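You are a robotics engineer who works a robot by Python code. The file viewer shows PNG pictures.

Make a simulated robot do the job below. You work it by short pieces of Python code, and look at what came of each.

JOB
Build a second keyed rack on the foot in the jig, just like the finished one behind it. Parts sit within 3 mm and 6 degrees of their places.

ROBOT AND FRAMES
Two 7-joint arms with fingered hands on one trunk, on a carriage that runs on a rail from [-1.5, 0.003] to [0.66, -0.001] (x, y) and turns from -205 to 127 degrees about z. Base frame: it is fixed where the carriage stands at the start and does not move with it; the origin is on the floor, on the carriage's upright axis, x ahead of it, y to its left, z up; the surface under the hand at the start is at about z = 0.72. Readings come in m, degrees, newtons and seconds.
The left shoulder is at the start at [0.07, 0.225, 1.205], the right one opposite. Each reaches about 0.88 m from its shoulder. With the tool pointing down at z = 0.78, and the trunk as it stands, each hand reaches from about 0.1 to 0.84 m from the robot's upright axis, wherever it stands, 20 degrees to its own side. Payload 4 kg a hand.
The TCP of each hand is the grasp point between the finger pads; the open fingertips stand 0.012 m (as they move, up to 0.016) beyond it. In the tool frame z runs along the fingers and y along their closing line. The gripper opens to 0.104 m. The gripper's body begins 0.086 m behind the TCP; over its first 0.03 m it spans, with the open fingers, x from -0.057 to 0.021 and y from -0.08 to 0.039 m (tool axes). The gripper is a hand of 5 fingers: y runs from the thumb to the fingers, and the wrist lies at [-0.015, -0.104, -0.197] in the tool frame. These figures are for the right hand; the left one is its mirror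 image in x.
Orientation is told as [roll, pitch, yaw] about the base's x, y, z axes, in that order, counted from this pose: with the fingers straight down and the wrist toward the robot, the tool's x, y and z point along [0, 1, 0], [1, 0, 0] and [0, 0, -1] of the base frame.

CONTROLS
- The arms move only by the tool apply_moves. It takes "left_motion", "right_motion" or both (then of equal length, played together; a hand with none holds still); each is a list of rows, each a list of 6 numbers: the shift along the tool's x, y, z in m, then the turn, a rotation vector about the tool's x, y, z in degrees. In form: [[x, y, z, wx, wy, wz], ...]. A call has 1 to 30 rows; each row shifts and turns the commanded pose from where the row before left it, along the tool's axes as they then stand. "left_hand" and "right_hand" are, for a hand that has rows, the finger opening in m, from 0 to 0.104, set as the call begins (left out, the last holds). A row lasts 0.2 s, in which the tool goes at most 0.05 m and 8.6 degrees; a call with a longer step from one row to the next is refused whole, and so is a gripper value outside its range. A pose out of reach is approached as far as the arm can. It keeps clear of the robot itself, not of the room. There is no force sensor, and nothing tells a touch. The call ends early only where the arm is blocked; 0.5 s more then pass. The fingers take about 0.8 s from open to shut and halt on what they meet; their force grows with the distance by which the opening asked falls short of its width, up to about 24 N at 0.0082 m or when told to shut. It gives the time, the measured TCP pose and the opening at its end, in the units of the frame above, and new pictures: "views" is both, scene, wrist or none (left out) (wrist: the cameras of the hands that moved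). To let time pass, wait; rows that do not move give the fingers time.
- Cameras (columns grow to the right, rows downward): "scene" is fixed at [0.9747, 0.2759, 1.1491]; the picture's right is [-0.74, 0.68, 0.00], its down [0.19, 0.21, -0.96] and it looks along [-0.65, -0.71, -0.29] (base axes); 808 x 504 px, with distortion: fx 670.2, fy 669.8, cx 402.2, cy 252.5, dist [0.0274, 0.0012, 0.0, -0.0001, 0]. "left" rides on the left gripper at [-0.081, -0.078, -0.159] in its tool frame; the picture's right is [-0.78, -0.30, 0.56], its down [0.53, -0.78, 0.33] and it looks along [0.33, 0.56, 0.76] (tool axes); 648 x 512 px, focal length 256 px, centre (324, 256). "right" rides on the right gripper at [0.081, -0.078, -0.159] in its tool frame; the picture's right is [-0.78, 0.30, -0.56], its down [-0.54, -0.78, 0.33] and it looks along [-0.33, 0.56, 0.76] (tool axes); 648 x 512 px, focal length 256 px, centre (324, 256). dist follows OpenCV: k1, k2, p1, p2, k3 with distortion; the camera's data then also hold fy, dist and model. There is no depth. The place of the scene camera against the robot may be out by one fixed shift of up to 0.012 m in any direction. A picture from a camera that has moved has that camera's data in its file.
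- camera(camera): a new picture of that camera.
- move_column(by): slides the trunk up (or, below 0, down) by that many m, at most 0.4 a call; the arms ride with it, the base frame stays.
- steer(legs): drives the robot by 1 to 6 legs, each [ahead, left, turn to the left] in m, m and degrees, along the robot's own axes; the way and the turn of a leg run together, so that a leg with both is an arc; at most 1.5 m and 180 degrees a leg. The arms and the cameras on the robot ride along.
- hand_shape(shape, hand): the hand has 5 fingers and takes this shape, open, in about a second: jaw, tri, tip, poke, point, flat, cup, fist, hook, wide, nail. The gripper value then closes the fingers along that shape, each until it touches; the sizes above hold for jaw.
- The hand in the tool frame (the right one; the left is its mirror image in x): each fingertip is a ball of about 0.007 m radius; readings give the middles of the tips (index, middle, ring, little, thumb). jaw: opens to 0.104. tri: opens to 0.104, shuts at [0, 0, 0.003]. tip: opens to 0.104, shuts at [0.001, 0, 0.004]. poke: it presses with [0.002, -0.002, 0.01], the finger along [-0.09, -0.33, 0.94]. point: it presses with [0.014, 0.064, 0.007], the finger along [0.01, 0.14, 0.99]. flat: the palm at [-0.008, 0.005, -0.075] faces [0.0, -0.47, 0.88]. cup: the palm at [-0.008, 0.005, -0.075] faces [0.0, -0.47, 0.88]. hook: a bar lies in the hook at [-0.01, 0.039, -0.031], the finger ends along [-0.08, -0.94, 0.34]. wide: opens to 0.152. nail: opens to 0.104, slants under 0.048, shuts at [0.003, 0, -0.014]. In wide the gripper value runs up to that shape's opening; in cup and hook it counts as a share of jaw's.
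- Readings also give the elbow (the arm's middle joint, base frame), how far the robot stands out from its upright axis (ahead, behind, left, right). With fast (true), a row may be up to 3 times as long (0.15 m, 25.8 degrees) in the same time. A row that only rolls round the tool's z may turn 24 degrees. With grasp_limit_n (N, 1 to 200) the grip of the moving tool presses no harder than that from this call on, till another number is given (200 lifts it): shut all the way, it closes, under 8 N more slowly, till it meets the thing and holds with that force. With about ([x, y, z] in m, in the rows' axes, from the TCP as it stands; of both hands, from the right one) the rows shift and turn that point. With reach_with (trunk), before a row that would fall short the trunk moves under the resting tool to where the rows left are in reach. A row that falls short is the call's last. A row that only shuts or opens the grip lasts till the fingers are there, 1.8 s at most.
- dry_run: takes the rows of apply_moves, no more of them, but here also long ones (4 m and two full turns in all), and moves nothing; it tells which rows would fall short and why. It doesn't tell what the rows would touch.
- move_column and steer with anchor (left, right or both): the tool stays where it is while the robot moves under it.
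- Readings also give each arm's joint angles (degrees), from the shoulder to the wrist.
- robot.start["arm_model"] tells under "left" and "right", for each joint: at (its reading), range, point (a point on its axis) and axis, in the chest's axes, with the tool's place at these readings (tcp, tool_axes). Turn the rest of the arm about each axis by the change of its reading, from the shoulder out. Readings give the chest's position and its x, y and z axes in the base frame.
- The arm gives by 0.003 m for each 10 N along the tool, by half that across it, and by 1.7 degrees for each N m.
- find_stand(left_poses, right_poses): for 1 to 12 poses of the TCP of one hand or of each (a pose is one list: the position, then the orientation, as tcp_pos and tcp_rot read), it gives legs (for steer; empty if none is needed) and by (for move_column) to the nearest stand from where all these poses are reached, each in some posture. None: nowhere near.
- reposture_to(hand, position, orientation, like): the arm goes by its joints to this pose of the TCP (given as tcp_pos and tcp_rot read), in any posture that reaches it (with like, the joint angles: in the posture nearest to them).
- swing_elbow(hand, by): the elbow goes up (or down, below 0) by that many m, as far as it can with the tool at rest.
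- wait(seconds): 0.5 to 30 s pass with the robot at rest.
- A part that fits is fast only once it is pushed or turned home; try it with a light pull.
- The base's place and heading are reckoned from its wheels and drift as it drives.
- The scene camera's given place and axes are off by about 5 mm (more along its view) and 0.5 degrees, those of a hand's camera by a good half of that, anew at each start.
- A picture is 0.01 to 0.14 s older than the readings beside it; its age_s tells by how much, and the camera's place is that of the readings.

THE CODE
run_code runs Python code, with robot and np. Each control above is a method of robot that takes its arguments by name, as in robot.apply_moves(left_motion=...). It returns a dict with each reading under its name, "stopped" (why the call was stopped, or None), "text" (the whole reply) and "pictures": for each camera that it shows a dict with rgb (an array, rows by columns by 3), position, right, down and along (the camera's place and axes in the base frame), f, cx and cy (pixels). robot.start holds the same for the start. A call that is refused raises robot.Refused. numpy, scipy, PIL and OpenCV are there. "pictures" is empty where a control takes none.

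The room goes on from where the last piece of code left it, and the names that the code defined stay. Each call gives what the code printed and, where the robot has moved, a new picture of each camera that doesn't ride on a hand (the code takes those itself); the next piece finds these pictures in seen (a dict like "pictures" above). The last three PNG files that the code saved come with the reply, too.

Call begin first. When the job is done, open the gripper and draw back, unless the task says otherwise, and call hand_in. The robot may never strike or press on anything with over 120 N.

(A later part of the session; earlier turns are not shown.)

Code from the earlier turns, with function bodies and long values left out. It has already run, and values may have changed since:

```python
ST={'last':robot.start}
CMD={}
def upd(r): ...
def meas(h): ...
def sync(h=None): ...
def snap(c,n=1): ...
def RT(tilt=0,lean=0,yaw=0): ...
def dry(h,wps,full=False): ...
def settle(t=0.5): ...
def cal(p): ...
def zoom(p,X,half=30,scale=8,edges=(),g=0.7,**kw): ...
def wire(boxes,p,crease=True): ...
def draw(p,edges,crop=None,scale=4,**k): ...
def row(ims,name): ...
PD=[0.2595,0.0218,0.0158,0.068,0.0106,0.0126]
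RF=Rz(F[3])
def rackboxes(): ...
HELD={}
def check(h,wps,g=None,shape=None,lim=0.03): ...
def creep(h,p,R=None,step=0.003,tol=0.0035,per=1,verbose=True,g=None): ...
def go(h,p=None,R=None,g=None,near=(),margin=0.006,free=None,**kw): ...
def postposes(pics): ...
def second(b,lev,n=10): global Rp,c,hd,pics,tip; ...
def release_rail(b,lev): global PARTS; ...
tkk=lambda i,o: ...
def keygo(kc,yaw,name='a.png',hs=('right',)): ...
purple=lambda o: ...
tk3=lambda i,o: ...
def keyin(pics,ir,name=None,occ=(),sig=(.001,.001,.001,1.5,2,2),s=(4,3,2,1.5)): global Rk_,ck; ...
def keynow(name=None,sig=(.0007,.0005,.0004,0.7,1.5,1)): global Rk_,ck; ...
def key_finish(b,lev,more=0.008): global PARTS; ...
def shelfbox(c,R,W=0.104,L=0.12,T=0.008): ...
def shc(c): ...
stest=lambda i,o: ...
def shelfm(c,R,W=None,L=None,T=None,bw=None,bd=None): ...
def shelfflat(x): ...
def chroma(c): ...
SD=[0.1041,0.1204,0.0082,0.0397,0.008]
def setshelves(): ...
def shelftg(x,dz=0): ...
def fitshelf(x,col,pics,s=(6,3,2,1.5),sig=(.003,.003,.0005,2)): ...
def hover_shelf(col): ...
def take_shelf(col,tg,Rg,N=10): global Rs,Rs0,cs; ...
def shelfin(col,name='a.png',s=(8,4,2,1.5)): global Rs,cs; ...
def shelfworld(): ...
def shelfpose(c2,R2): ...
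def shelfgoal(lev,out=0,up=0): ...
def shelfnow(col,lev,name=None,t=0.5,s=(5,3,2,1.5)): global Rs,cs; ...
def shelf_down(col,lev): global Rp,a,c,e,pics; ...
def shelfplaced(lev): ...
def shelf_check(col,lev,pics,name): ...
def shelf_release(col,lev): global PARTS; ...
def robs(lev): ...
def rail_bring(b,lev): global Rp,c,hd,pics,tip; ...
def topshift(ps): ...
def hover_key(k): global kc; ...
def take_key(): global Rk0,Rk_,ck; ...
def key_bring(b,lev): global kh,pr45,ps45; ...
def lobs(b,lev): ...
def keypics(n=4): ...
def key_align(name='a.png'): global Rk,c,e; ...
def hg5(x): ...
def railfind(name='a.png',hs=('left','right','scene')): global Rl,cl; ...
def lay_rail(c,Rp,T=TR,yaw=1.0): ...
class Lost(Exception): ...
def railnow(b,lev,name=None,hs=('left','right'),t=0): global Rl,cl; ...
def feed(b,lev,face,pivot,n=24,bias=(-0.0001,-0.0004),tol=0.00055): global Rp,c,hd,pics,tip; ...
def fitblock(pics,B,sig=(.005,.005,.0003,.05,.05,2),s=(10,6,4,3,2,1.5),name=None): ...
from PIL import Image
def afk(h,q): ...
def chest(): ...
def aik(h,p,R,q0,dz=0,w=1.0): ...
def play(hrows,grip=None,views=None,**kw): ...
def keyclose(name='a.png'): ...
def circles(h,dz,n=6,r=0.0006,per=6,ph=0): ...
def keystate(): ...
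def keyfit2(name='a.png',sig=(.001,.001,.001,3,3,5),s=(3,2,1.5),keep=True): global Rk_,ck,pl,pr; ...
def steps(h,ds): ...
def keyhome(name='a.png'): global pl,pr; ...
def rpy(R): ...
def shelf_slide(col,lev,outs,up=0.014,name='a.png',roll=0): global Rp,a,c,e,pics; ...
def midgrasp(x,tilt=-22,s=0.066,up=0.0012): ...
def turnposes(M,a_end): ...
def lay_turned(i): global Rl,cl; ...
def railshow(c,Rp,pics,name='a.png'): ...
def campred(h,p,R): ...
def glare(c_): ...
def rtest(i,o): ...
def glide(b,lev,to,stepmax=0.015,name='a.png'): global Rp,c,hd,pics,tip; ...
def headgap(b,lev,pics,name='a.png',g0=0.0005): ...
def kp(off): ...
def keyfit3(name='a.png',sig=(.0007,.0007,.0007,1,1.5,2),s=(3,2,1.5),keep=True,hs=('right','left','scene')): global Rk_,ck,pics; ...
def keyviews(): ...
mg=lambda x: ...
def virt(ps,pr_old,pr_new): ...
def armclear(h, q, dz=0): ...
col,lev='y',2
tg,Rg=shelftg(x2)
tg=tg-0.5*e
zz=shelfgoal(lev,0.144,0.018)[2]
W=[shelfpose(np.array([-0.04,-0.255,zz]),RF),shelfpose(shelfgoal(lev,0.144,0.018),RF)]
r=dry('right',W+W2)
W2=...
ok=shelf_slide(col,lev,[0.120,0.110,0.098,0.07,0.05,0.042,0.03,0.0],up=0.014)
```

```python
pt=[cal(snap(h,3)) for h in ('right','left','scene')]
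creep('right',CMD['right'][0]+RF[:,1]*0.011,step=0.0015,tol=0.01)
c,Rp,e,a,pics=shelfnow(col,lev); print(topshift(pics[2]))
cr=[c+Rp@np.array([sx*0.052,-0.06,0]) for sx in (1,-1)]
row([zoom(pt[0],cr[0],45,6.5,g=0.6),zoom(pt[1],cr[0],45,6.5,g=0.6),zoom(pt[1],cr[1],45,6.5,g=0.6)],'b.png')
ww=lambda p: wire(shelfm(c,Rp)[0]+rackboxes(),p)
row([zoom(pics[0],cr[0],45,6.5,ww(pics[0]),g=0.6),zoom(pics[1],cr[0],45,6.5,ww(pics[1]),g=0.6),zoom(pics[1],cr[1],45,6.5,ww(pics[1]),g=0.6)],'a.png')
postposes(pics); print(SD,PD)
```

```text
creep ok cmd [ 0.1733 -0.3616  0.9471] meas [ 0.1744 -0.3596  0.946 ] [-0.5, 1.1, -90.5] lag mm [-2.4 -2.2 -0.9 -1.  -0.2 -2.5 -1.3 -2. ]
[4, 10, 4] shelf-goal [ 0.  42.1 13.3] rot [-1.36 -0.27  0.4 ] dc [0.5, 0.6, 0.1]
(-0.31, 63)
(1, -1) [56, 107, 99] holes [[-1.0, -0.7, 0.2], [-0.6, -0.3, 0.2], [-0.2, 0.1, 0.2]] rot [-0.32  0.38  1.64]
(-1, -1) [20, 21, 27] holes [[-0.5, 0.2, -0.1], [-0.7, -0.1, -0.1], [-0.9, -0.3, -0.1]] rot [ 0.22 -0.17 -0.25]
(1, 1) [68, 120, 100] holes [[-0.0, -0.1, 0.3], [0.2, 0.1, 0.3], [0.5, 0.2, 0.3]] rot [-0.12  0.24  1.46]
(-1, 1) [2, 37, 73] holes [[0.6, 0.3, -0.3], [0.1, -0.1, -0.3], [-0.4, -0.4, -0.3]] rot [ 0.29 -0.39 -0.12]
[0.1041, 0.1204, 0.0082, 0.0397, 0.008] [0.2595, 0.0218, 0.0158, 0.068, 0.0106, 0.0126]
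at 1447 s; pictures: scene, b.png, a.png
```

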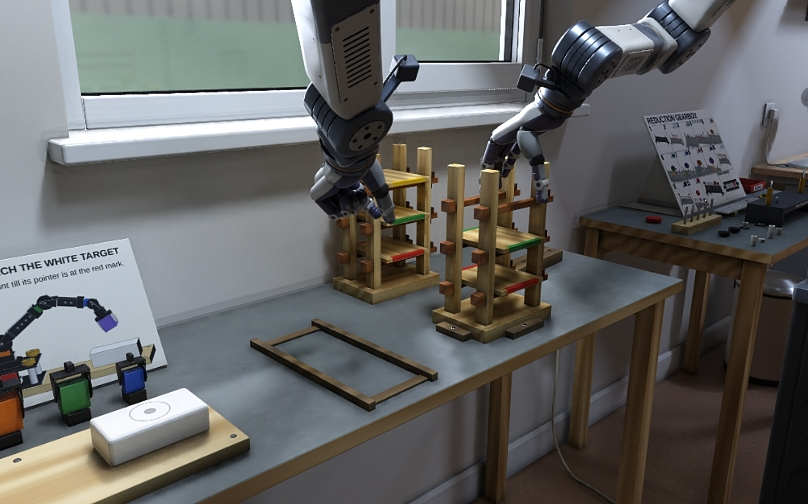

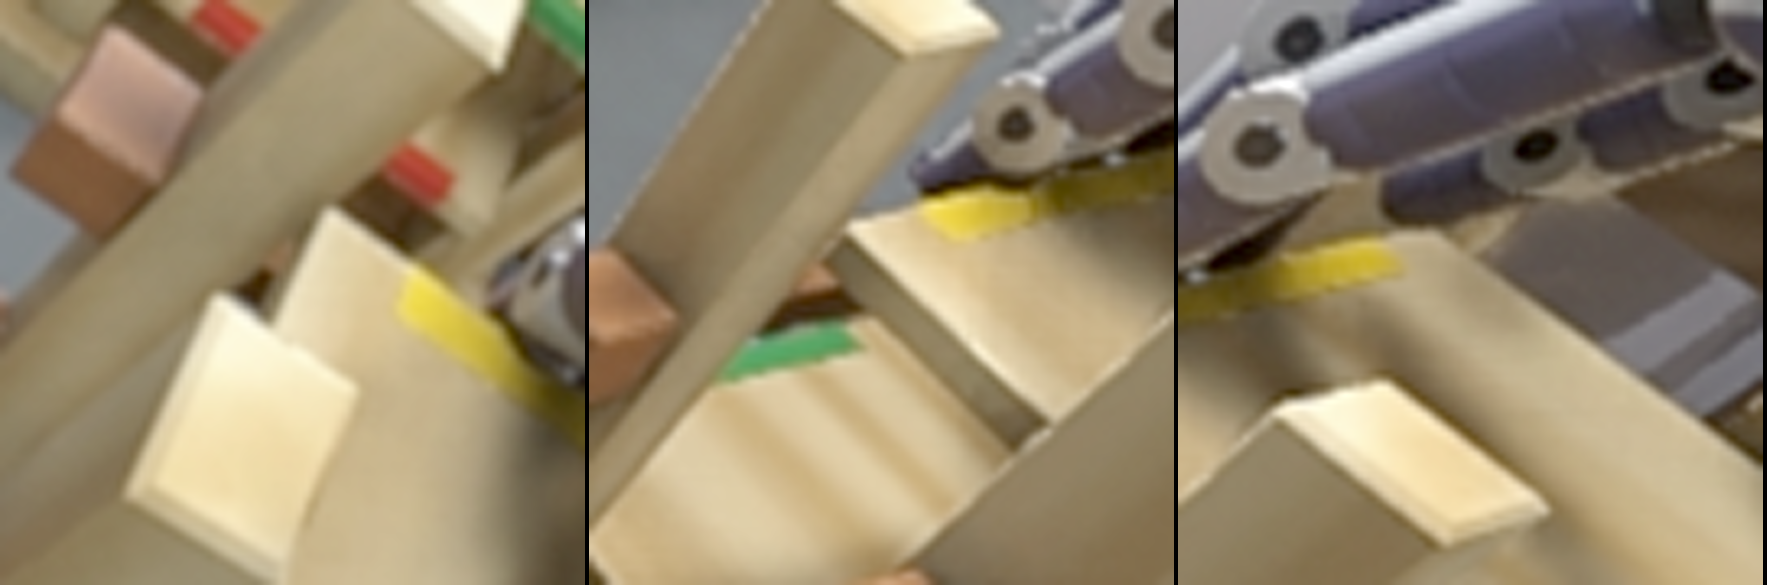

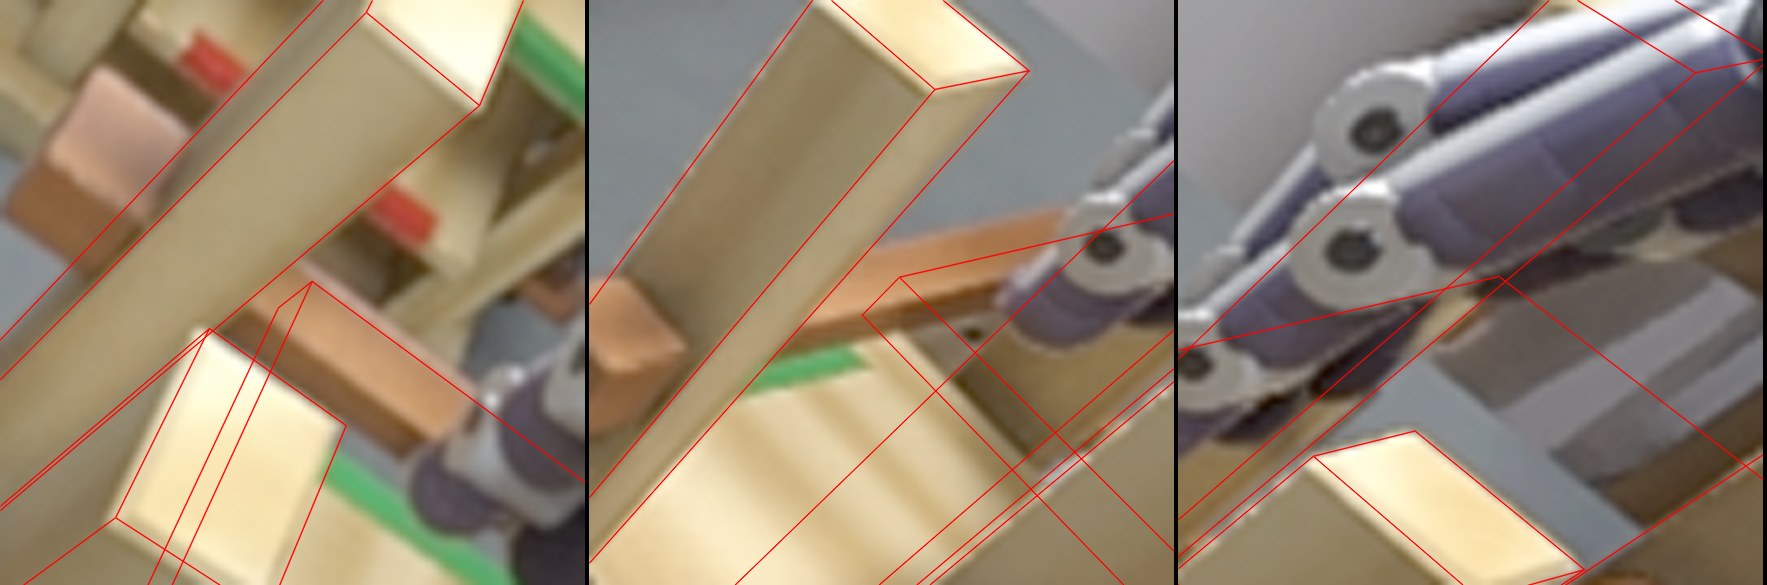

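```python
print(ST['last']['text'])
settle(1.5)
pl=snap('left',2); pr=snap('right',2); ps=snap('scene',3)
Image.fromarray(np.hstack([pl['rgb'],pr['rgb']])).resize((1896,749),Image.LANCZOS).save('a.png')
Image.fromarray((255*(ps['rgb']/255.)**0.6).astype(np.uint8)).resize((1818,1134),Image.LANCZOS).save('b.png')
```

```text
time_s: 1447.4
left_tcp_pos: [0.4187, -0.3848, 0.9462]
left_tcp_rot: [-37.9, 0.0, -90.0]
left_grip_width: 0.0109
left_shape: tip
left_fingertips: [[-0.0008, 0.0121, 0.0044], [0.009, -0.003, -0.0469], [0.0249, -0.007, -0.0552], [0.0361, -0.0088, -0.0613], [0.0009, -0.0134, 0.0026]]
left_joint angles: [0.1, 73.7, -51.0, 109.7, -6.7, -2.9, 110.4]
left_elbow: [0.7086, -0.0904, 1.2915]
right_tcp_pos: [0.1744, -0.3595, 0.946]
right_tcp_rot: [-0.5, 1.1, -90.5]
right_grip_width: 0.0894
right_shape: wide
right_fingertips: [[0.006, 0.0521, 0.0045], [-0.0113, 0.0522, 0.0042], [-0.0268, 0.054, 0.0001], [-0.0431, 0.0519, -0.0156], [-0.0001, -0.0531, 0.0033]]
right_joint angles: [46.9, 18.3, -101.0, 113.8, 7.5, -94.0, 100.5]
right_elbow: [-0.1547, -0.3046, 1.1797]
trunk travel left (down, up): [-0.902, 0.038]
robot x, y, heading: [0.166, -0.0007, -90.4]
stands out: [0.435, 0.228, 0.72, 1.882]
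chest position: [0.1618, 0.0002, 1.4072]
chest axes: [[-0.0113, -0.9999, 0.0], [0.9999, -0.0113, 0.0], [0.0, 0.0, 1.0]]
at 1449 s; pictures: scene, a.png, b.png
```

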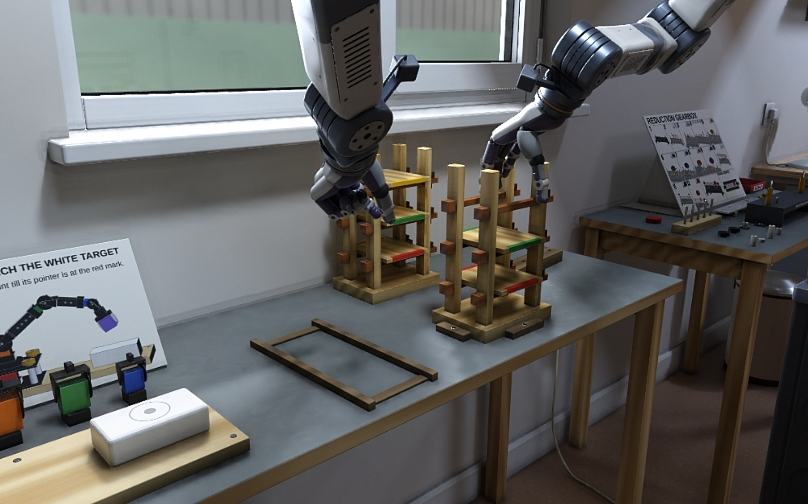

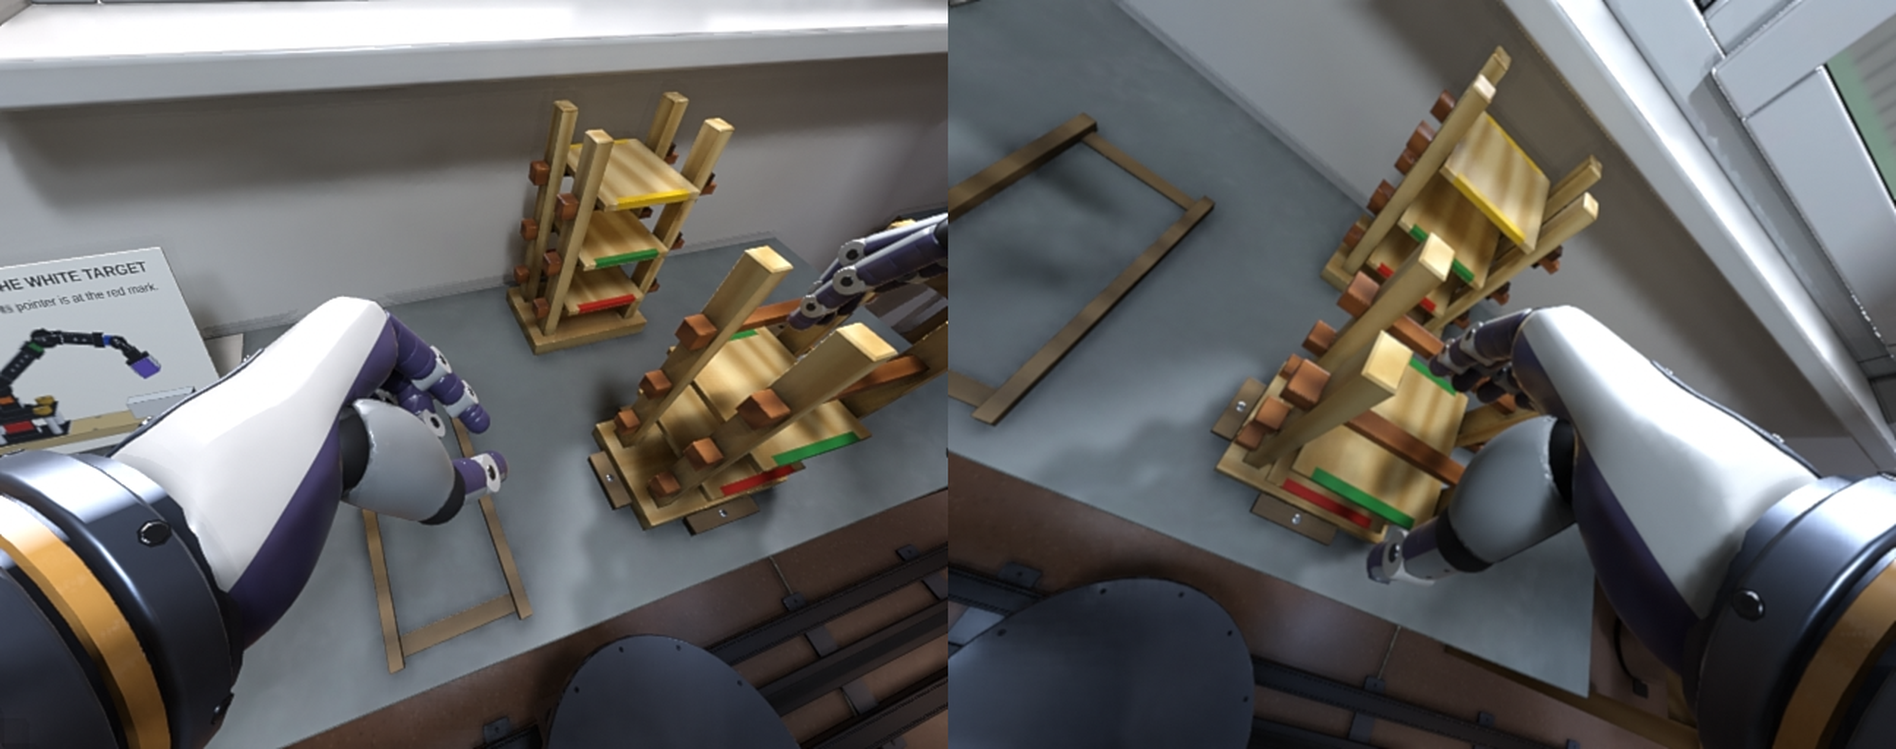

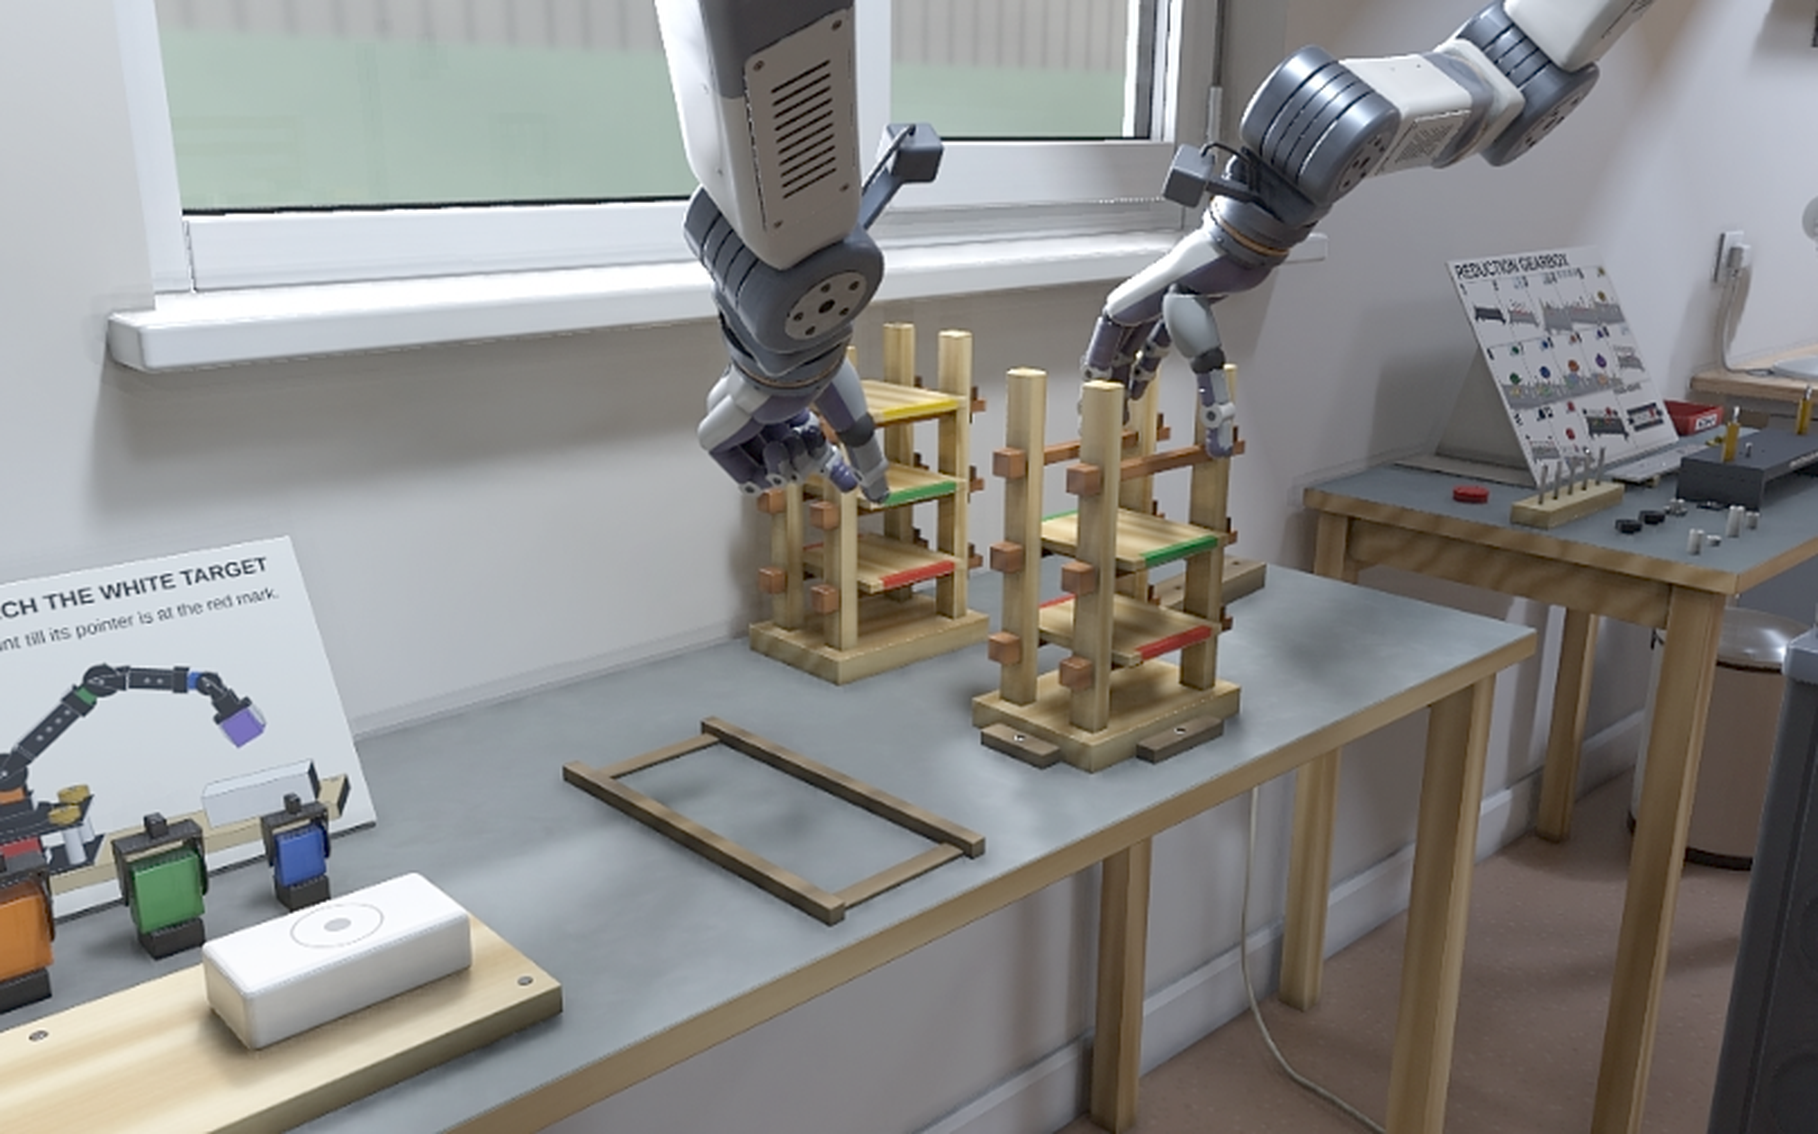

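```python
HELD['right']=None
W=[(CMD['right'][0]+[0,0,0.02],RT(0)),(np.array([0.174,-0.235,0.97]),RT(0)),(np.array([-0.05,-0.25,0.95]),RT(10,10))]
check('right',W); r=dry('right',W)
if 'every row' in r['text']:
    for p_,R_ in W: go('right',p_,R_,step=0.02,quiet=True)
W=[(np.array([0.42,-0.25,0.93]),RT(-10,10))]; check('left',W); r=dry('left',W)
if 'every row' in r['text']: go('left',*W[0],quiet=True)
def both(name='a.png',g=0.6):
    global pl,pr
    settle(); pl=cal(snap('left',3)); pr=cal(snap('right',3))
    Image.fromarray((255*(np.hstack([pl['rgb'],pr['rgb']])/255.)**g).astype(np.uint8)).resize((1896,749),Image.LANCZOS).save(name)
both()
```

```text
[ 0.173 -0.362  0.967] {'rack': (np.float64(14.6), 0.0, 17), 'rail': (np.float64(14.0), 0.0, 0)}
[ 0.174 -0.235  0.97 ] {'rack': (np.float64(16.6), 0.0, 16)}
[-0.05 -0.25  0.95] {}
every row is in reach
[ 0.42 -0.25  0.93] {}
every row is in reach
at 1456 s; pictures: scene, a.png
```

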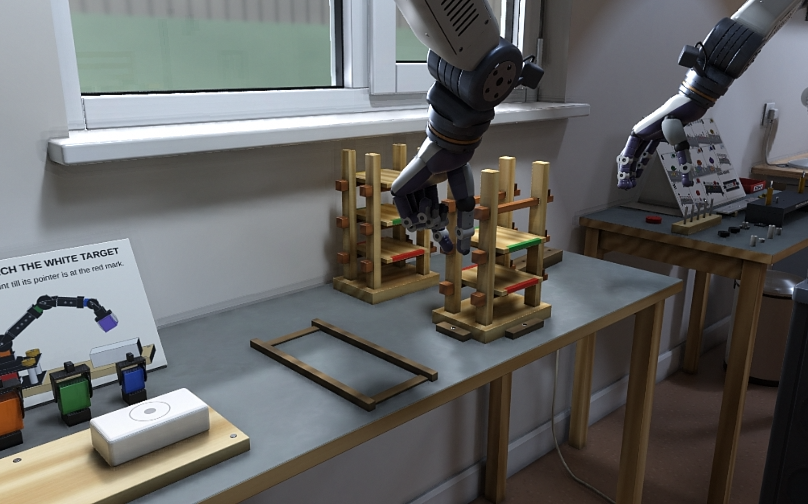

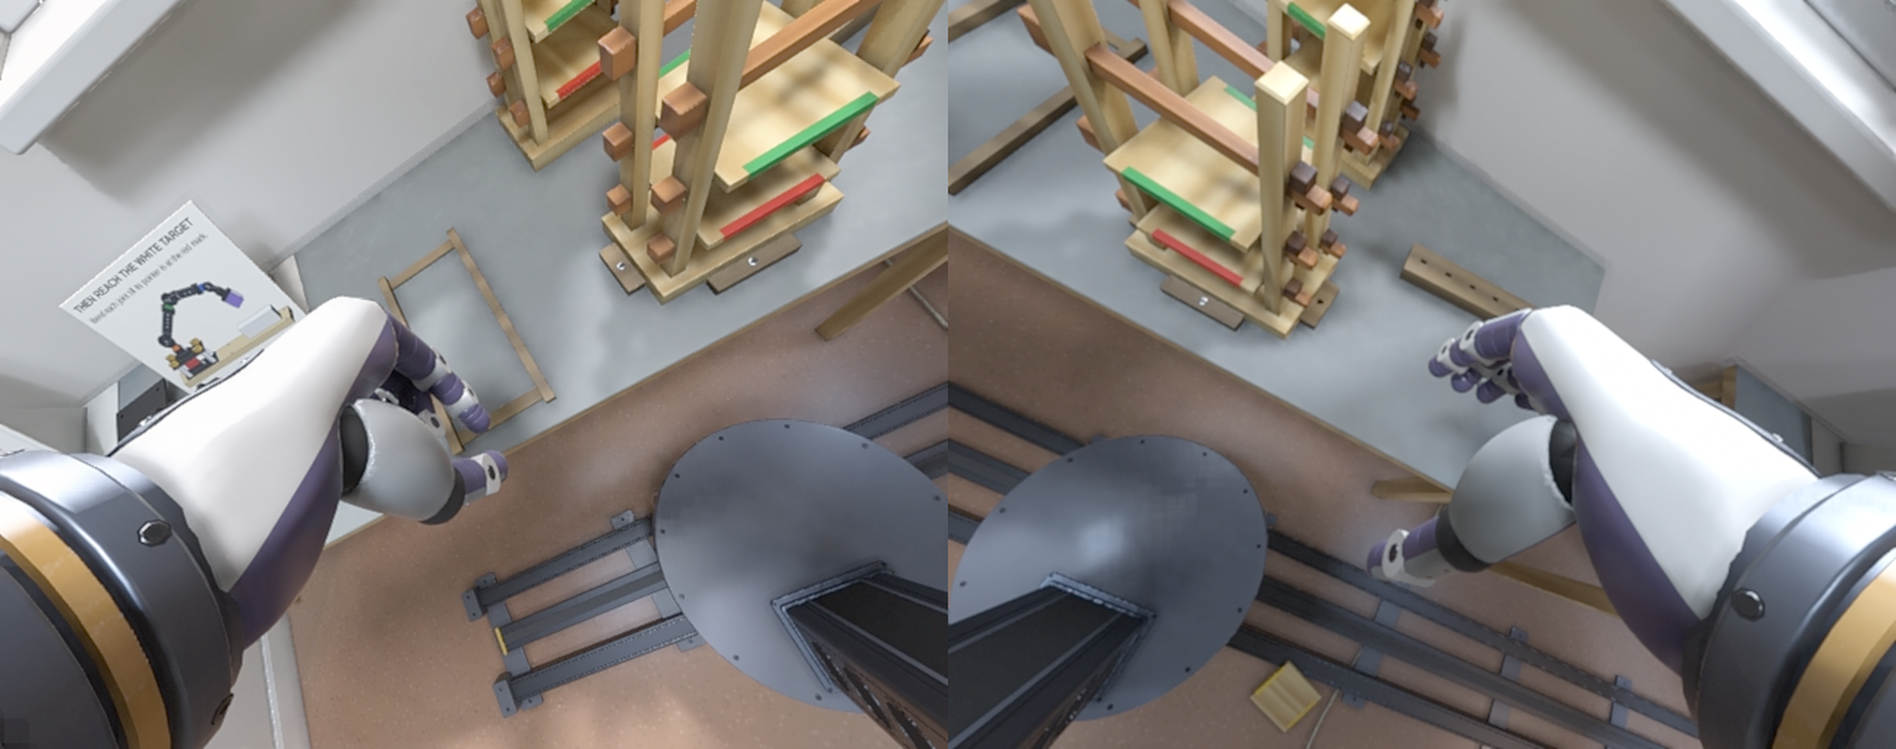

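```python
def ray(p,uv):
    d=np.array(p['along'])+(uv[0]-p['cx'])/p['f']*np.array(p['right'])+(uv[1]-p['cy'])/p['f']*np.array(p['down']); return np.array(p['position']),d
def onz(p,uv,z):
    o,d=ray(p,uv); return o+d*(z-o[2])/d[2]
print(onz(pr,(231.7,475),0.01))
for uv in ((1287,659),(1320,698),(1287,731),(1250,699)): print(onz(pr,((uv[0]-948)/1.463,uv[1]/1.463),0.008))
row([draw(pr,[],(180,420,300,512),10,g=0.55)],'a.png')
print(robot.start['text']); print(ST['last']['text'])
```

```text
[-0.2575  0.1805  0.01  ]
[-0.221   0.1178  0.008 ]
[-0.336   0.1652  0.008 ]
[-0.2936  0.2421  0.008 ]
[-0.1825  0.2108  0.008 ]
time_s: 0.0
left_tcp_pos: [0.6512, -0.0059, 1.0528]
left_tcp_rot: [0.0, 0.1, 0.0]
left_grip_width: 0.1034
left_shape: jaw
left_fingertips: [[-0.006, 0.0586, 0.0023], [0.0114, 0.0589, 0.0044], [0.0281, 0.0602, -0.0001], [0.043, 0.0565, -0.0203], [-0.0006, -0.0585, 0.0025]]
left_joint angles: [69.1, 5.9, -50.9, 81.9, 28.2, -98.5, 49.2]
left_elbow: [0.3923, 0.2474, 1.0953]
right_tcp_pos: [0.3821, -0.4942, 0.9938]
right_tcp_rot: [0.0, -0.1, 0.0]
right_grip_width: 0.1037
right_shape: jaw
right_fingertips: [[0.0067, 0.058, 0.0031], [-0.0108, 0.0583, 0.0037], [-0.0275, 0.0592, 0.0009], [-0.0431, 0.0576, -0.0187], [0.0002, -0.0585, 0.0018]]
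right_joint angles: [-0.5, 137.2, -46.2, 122.6, 50.9, 4.9, 69.8]
right_elbow: [0.0848, -0.4684, 1.4452]
trunk travel left (down, up): [-0.7, 0.24]
robot x, y, heading: [-0.0006, 0.001, -0.1]
stands out: [0.881, 1.72, 0.319, 0.557]
chest position: [0.001, -0.0006, 1.2049]
chest axes: [[1.0, 0.0, 0.0], [0.0, 1.0, 0.0], [0.0, 0.0, 1.0]]
time_s: 1456.4
left_tcp_pos: [0.421, -0.2525, 0.9323]
left_tcp_rot: [-10.2, 10.0, -91.9]
left_grip_width: 0.0109
left_shape: tip
left_fingertips: [[-0.0008, 0.0121, 0.0044], [0.009, -0.003, -0.0469], [0.0249, -0.007, -0.0552], [0.0361, -0.0088, -0.0613], [0.0009, -0.0134, 0.0026]]
left_joint angles: [2.3, 78.9, -68.3, 132.4, -4.4, -43.8, 93.6]
left_elbow: [0.7156, -0.0872, 1.3239]
right_tcp_pos: [-0.0509, -0.2495, 0.9503]
right_tcp_rot: [10.0, 9.8, -88.4]
right_grip_width: 0.0894
right_shape: wide
right_fingertips: [[0.006, 0.0521, 0.0045], [-0.0113, 0.0522, 0.0042], [-0.0268, 0.054, 0.0001], [-0.0431, 0.0519, -0.0156], [-0.0001, -0.0531, 0.0033]]
right_joint angles: [52.7, 70.0, -121.3, 137.6, -6.9, -56.9, 107.2]
right_elbow: [-0.3788, -0.1611, 1.3194]
trunk travel left (down, up): [-0.902, 0.038]
robot x, y, heading: [0.166, -0.0007, -90.4]
stands out: [0.332, 0.228, 0.72, 1.882]
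chest position: [0.1615, 0.0004, 1.4068]
chest axes: [[-0.0113, -0.9999, 0.0], [0.9999, -0.0113, 0.0], [0.0, 0.0, 1.0]]
at 1456 s; pictures: a.png
```

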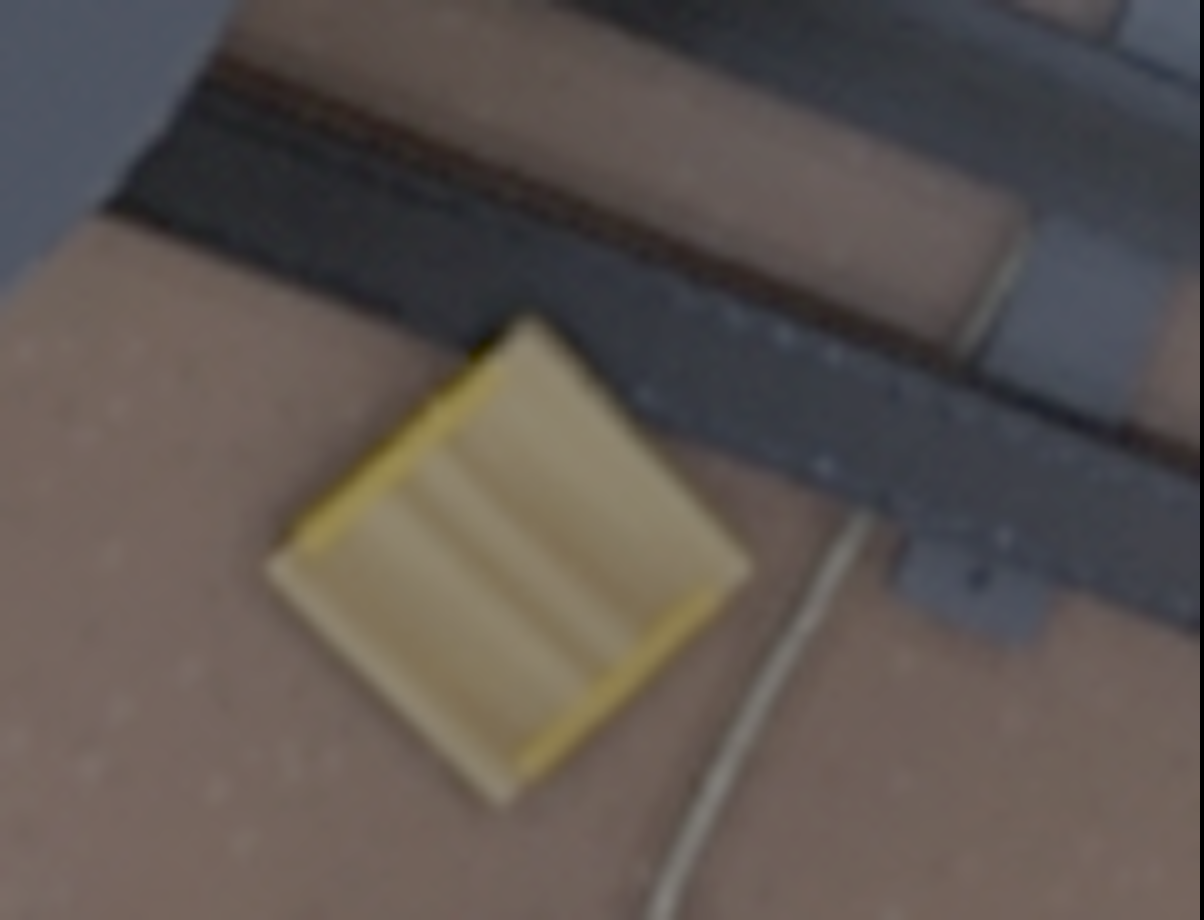

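```python
FL=np.array([-0.2575,0.1805,0.012])
for dz in (-0.62,-0.68,-0.75,-0.85):
    for yaw in (-109,71):
        best=None
        for q0 in ([-30,20,0,40,0,0,0],[-30,20,-60,40,-60,30,60],[-30,20,60,40,60,-30,-60],[0,40,-70,60,-90,-30,90],[-30,20,60,50,-100,40,0]):
            q1,m,er,el=aik('right',FL,RT(0,0,yaw),q0,dz)
            if er<0.5 and (best is None or m>best[1]): best=(np.round(q1),round(m),np.round(el,2))
        print(dz,yaw,best)
WR=[((-0.20,-0.12,0.90),RT(0,0,-35)),((-0.26,0.02,0.86),RT(0,0,-75)),((-0.26,0.16,0.82),RT(0,0,-109))]
q=ST['last']['right_joint angles']
for p_,R_ in WR:
    q,m,er,el=aik('right',np.array(p_),R_,q); print(np.round(q),round(m),round(er,2),np.round(el,2))
dry('right',WR,full=True)
WL=[((0.52,-0.15,0.90),RT(0,0,30)),((0.58,-0.02,0.86),RT(0,0,70))]
q=ST['last']['left_joint angles']
for p_,R_ in WL:
    q,m,er,el=aik('left',np.array(p_),R_,q); print(np.round(q),round(m),round(er,2),np.round(el,2))
dry('left',WL)
```

```text
-0.62 -109 (array([-42.,  16., -18.,  44., 131.,  37.,   1.]), 24, array([-0.15,  0.14,  0.53]))
-0.62 71 None
-0.68 -109 (array([-52.,  -6.,  28.,  67., -54., -23., 137.]), 14, array([-0.03,  0.19,  0.51]))
-0.68 71 (array([ -34.,   17.,   59.,   24., -116.,   78.,   -3.]), 22, array([-0.18,  0.1 ,  0.46]))
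-0.75 -109 (array([-60., -15.,  36.,  86., -33., -23., 108.]), 6, array([0.02, 0.21, 0.48]))
-0.75 71 (array([ -24.,   57., -101.,   57.,   52.,   57.,  -39.]), 42, array([-0.34,  0.02,  0.48]))
-0.85 -109 (array([-68., -26.,  44., 107.,  -7., -27.,  77.]), -3, array([0.07, 0.22, 0.43]))
-0.85 71 (array([ -25.,   73., -107.,   81., -122.,  -57.,  128.]), 40, array([-0.38, -0.01,  0.45]))
[-25.  76. -70. 128. -38. -76. 139.] 16 0.0 [-0.39 -0.03  1.31]
[-58.  64. -43. 116. -33. -77. 167.] 5 0.0 [-0.36  0.07  1.31]
[-74.  38. -19. 101. -29. -62. 175.] -8 0.02 [-0.26  0.19  1.31]
right hand would fall short: row 3 (row 3: joint 1, 7 at its end (1 is at the shoulder); short by 0.082 m and 19.0 degrees; another posture of the arm reaches the last pose; with reach_with the robot looks for a place from which the rows are in reach)
right fingertips at the last pose, as now bent (base frame): [[-0.311, 0.171, 0.815], [-0.305, 0.187, 0.815], [-0.301, 0.204, 0.819], [-0.295, 0.218, 0.835], [-0.21, 0.143, 0.816]]
[-21.  77. -71. 128. -37. -73. 135.] 16 0.0 [ 0.71 -0.05  1.32]
[-54.  66. -45. 117. -31. -78. 163.] 9 0.0 [0.69 0.04 1.3 ]
every row is in reach
at 1456 s; pictures: scene
```

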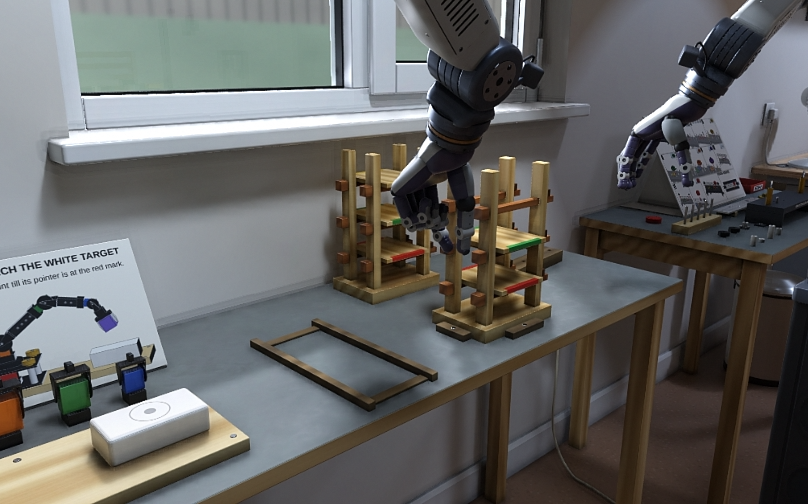

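```python
WR=[((-0.18,-0.15,0.90),RT(0,0,10)),((-0.25,-0.02,0.86),RT(0,0,35)),((-0.26,0.10,0.85),RT(0,0,55)),((-0.2575,0.18,0.85),RT(0,0,71)),((-0.2575,0.18,0.762),RT(0,0,71))]
q=ST['last']['right_joint angles']
for p_,R_ in WR:
    q,m,er,el=aik('right',np.array(p_),R_,q); print(np.round(q),round(m),round(er,2),np.round(el,2))
check('right',WR); r=dry('right',WR)
if 'every row' in r['text']:
    for p_,R_ in WR[:2]: go('right',p_,R_,quiet=True)
    print(ST['last']['right_joint angles'],ST['last']['right_elbow'])
both()
```

```text
[ -7.  85. -86. 124. -57. -48. 122.] 20 0.0 [-0.4  -0.06  1.36]
[ -10.   83. -100.  101. -101.  -49.  145.] 27 0.0 [-0.4  -0.05  1.35]
[ -19.   76. -105.   86. -116.  -56.  139.] 33 0.0 [-0.39 -0.03  1.31]
[ -24.   71. -107.   78. -123.  -57.  130.] 40 0.0 [-0.38 -0.01  1.29]
[ -20.   57. -109.   57. -123.  -59.  139.] 33 0.0 [-0.34  0.01  1.22]
[-0.18 -0.15  0.9 ] {}
[-0.25 -0.02  0.86] {}
[-0.26  0.1   0.85] {}
[-0.258  0.18   0.85 ] {}
[-0.258  0.18   0.762] {}
every row is in reach
[12.8, 82.0, -125.5, 100.7, -98.6, -52.5, 144.1] [-0.3992, -0.0677, 1.3407]
at 1460 s; pictures: scene, a.png
```

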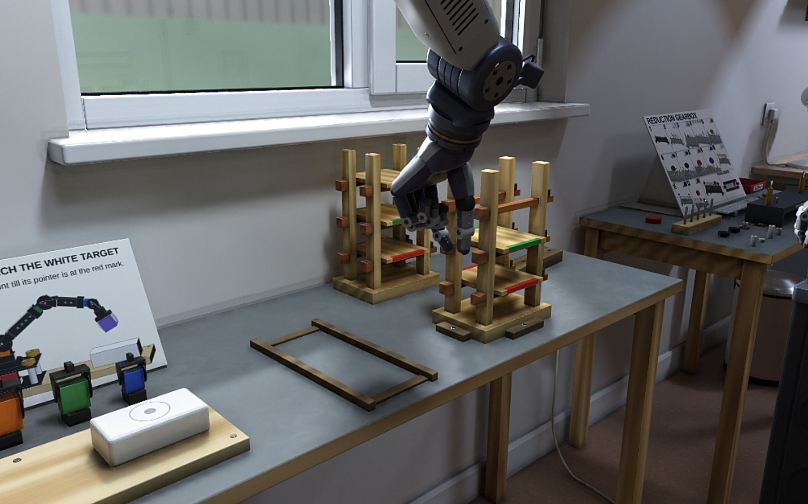

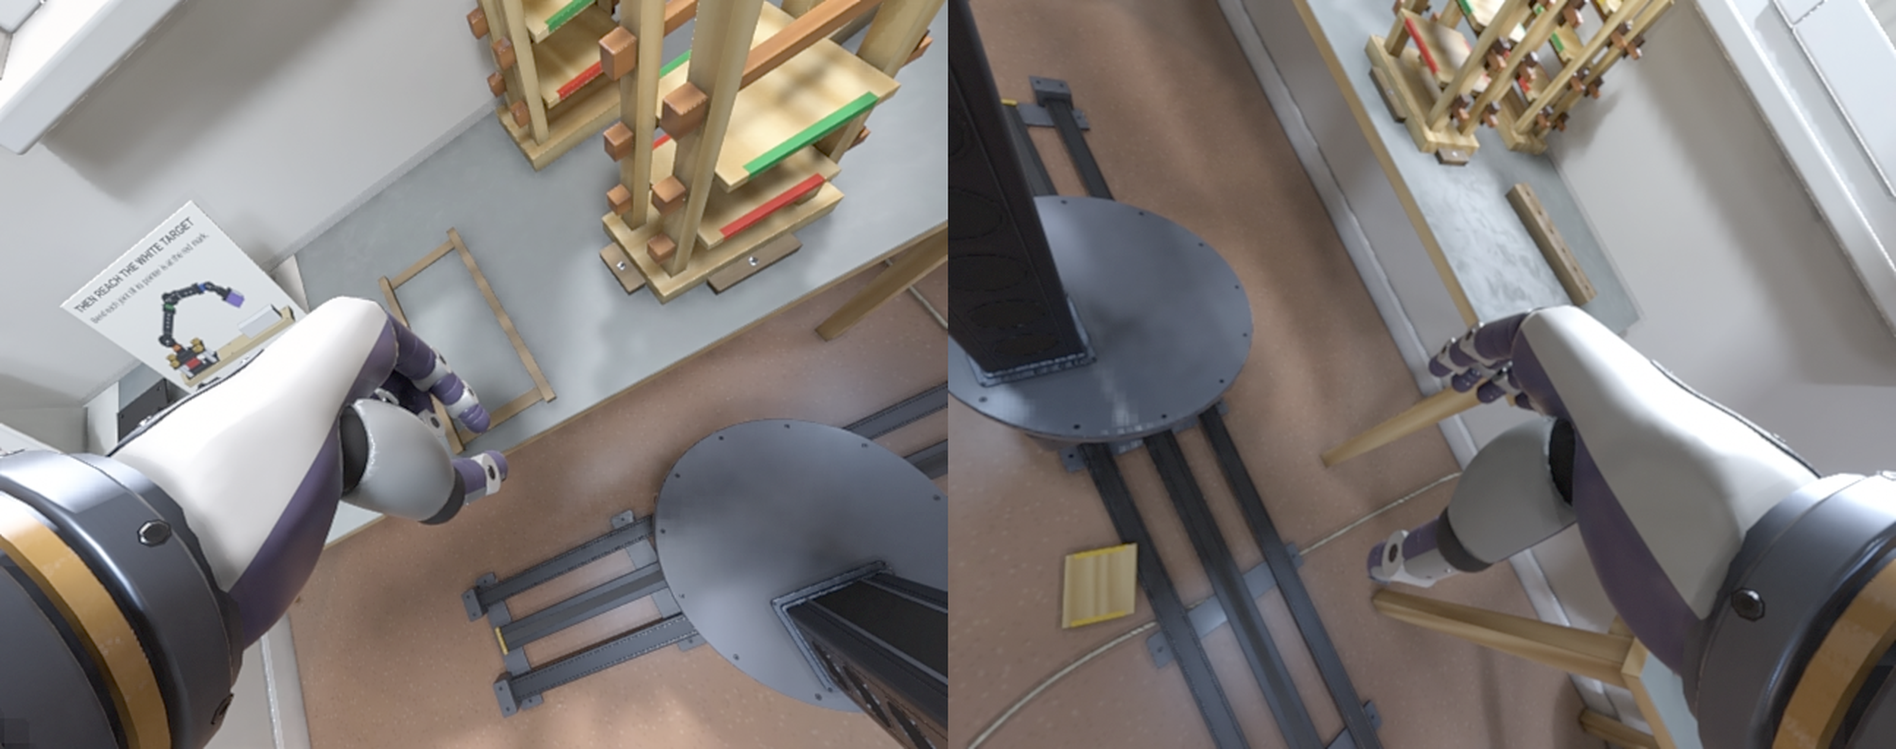

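```python
print('table2 leg',onz(pr,((1378-948)/1.463,597/1.463),0),'bench leg',onz(pr,((1328-948)/1.463,462/1.463),0))
WL=[((0.56,-0.18,0.96),RT(0,0,0)),((0.70,-0.08,1.0),RT(25,0,0))]
q=ST['last']['left_joint angles']
for p_,R_ in WL:
    q,m,er,el=aik('left',np.array(p_),R_,q); print(np.round(q),round(m),round(er,2),np.round(el,2))
check('left',WL); r=dry('left',WL)
if 'every row' in r['text']:
    for p_,R_ in WL: go('left',p_,R_,quiet=True)
r=dry('right',WR[2:4])
if 'every row' in r['text']:
    for p_,R_ in WR[2:4]: go('right',p_,R_,quiet=True)
both(); print(ST['last']['text'])
```

```text
table2 leg [-0.6386 -0.278   0.    ] bench leg [-0.2653 -0.323   0.    ]
[  9. 100. -98. 131. -54. -46. 133.] 13 0.0 [ 0.73 -0.07  1.44]
[ -10.  105. -102.  125.  -62.  -71.  134.] 19 0.0 [ 0.72 -0.08  1.47]
[ 0.56 -0.18  0.96] {}
[ 0.7  -0.08  1.  ] {}
every row is in reach
every row is in reach
time_s: 1465.7
left_tcp_pos: [0.7002, -0.0788, 0.9989]
left_tcp_rot: [24.6, -0.1, -90.1]
left_grip_width: 0.0109
left_shape: tip
left_fingertips: [[-0.0008, 0.0121, 0.0044], [0.009, -0.003, -0.0469], [0.0249, -0.007, -0.0552], [0.0361, -0.0088, -0.0613], [0.0009, -0.0134, 0.0026]]
left_joint angles: [-19.5, 104.1, -94.1, 123.9, -61.9, -73.2, 135.9]
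left_elbow: [0.7205, -0.0999, 1.4691]
right_tcp_pos: [-0.2583, 0.1814, 0.8491]
right_tcp_rot: [0.1, 0.4, -18.8]
right_grip_width: 0.0894
right_shape: wide
right_fingertips: [[0.006, 0.0521, 0.0045], [-0.0113, 0.0522, 0.0042], [-0.0268, 0.054, 0.0001], [-0.0431, 0.0519, -0.0156], [-0.0001, -0.0531, 0.0033]]
right_joint angles: [-12.0, 69.2, -123.8, 78.4, -115.2, -60.7, 126.5]
right_elbow: [-0.3736, -0.0245, 1.2774]
trunk travel left (down, up): [-0.902, 0.038]
robot x, y, heading: [0.166, -0.0007, -90.4]
stands out: [0.228, 0.248, 0.72, 1.882]
chest position: [0.1629, 0.0001, 1.4065]
chest axes: [[-0.0113, -0.9999, 0.0001], [0.9999, -0.0113, 0.0], [0.0, 0.0001, 1.0]]
at 1466 s; pictures: scene, a.png
```

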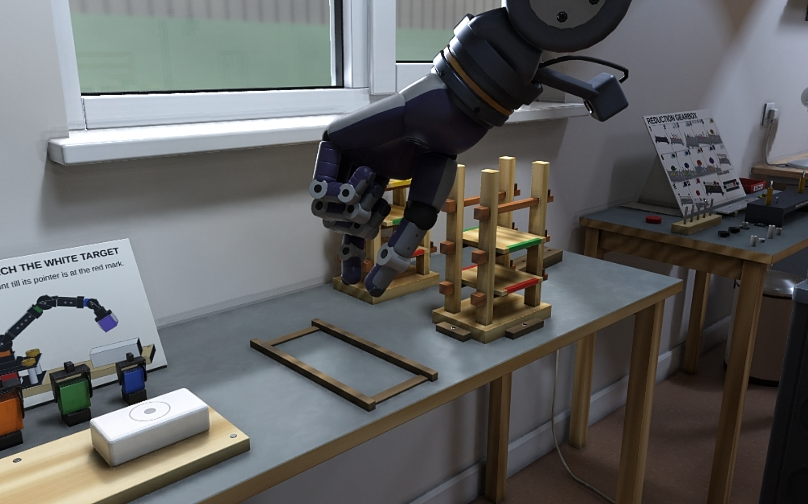

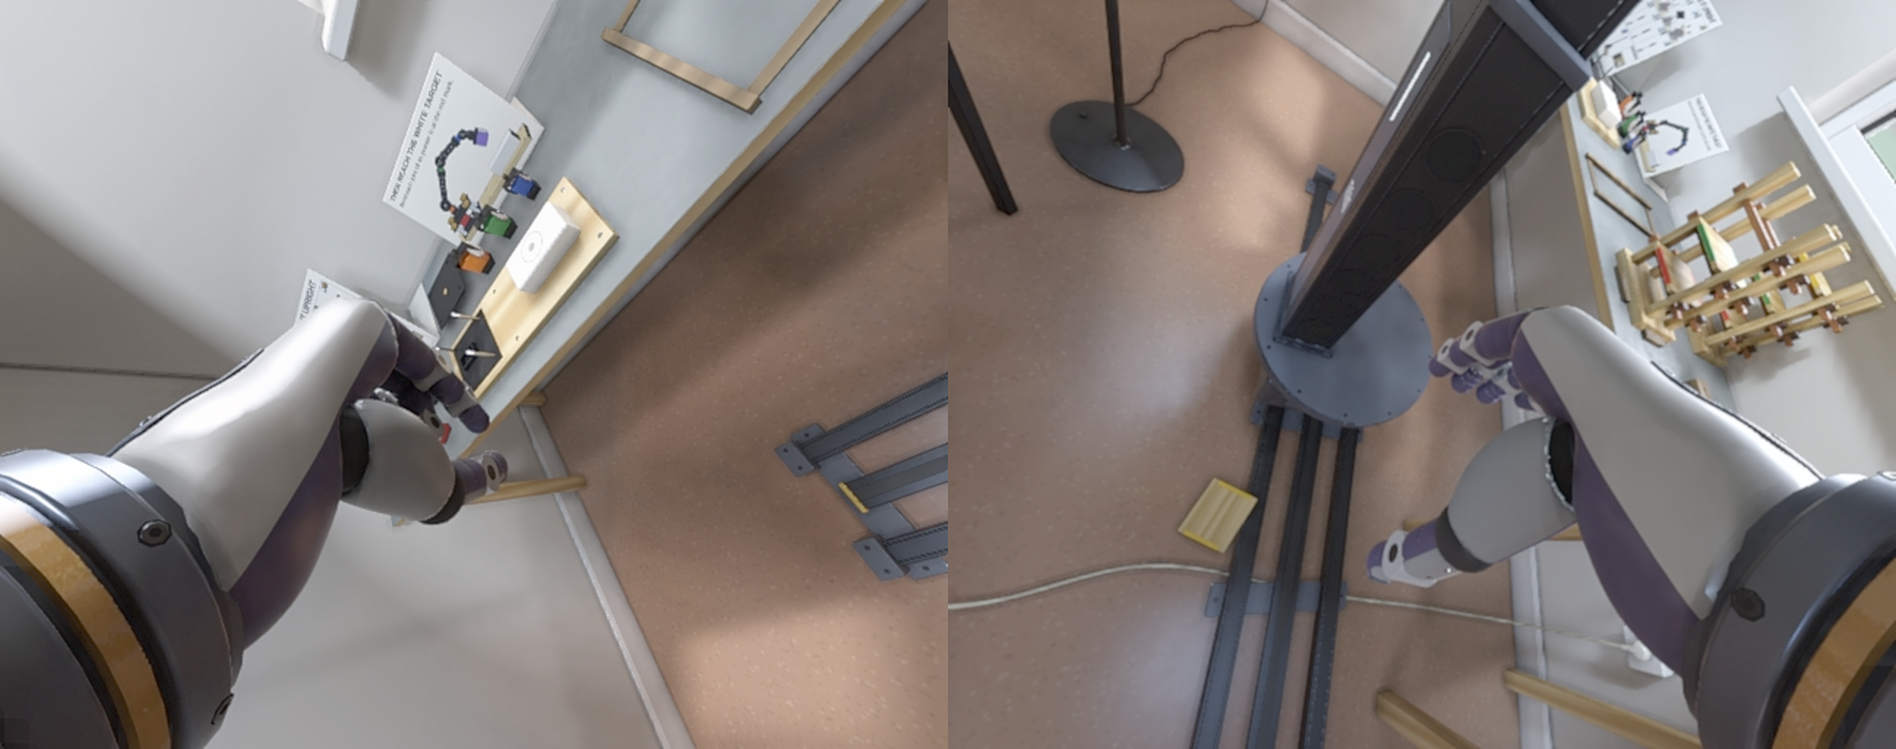

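```python
r=upd(robot.move_column(by=-0.35)); print(r['stopped'],r['chest position'],r['stands out'])
if not r['stopped']:
    r=upd(robot.move_column(by=-0.30)); print(r['stopped'],r['chest position'],r['stands out'])
settle(); sync(); both(); print(meas('right')[0],meas('left')[0])
```

```text
None [0.1615, 0.0001, 1.0563] [0.228, 0.248, 0.72, 1.882]
None [0.1627, -0.0002, 0.7572] [0.228, 0.249, 0.72, 1.882]
[-0.2571  0.1814  0.1993] [ 0.7008 -0.0786  0.3483]
at 1476 s; pictures: scene, a.png
```

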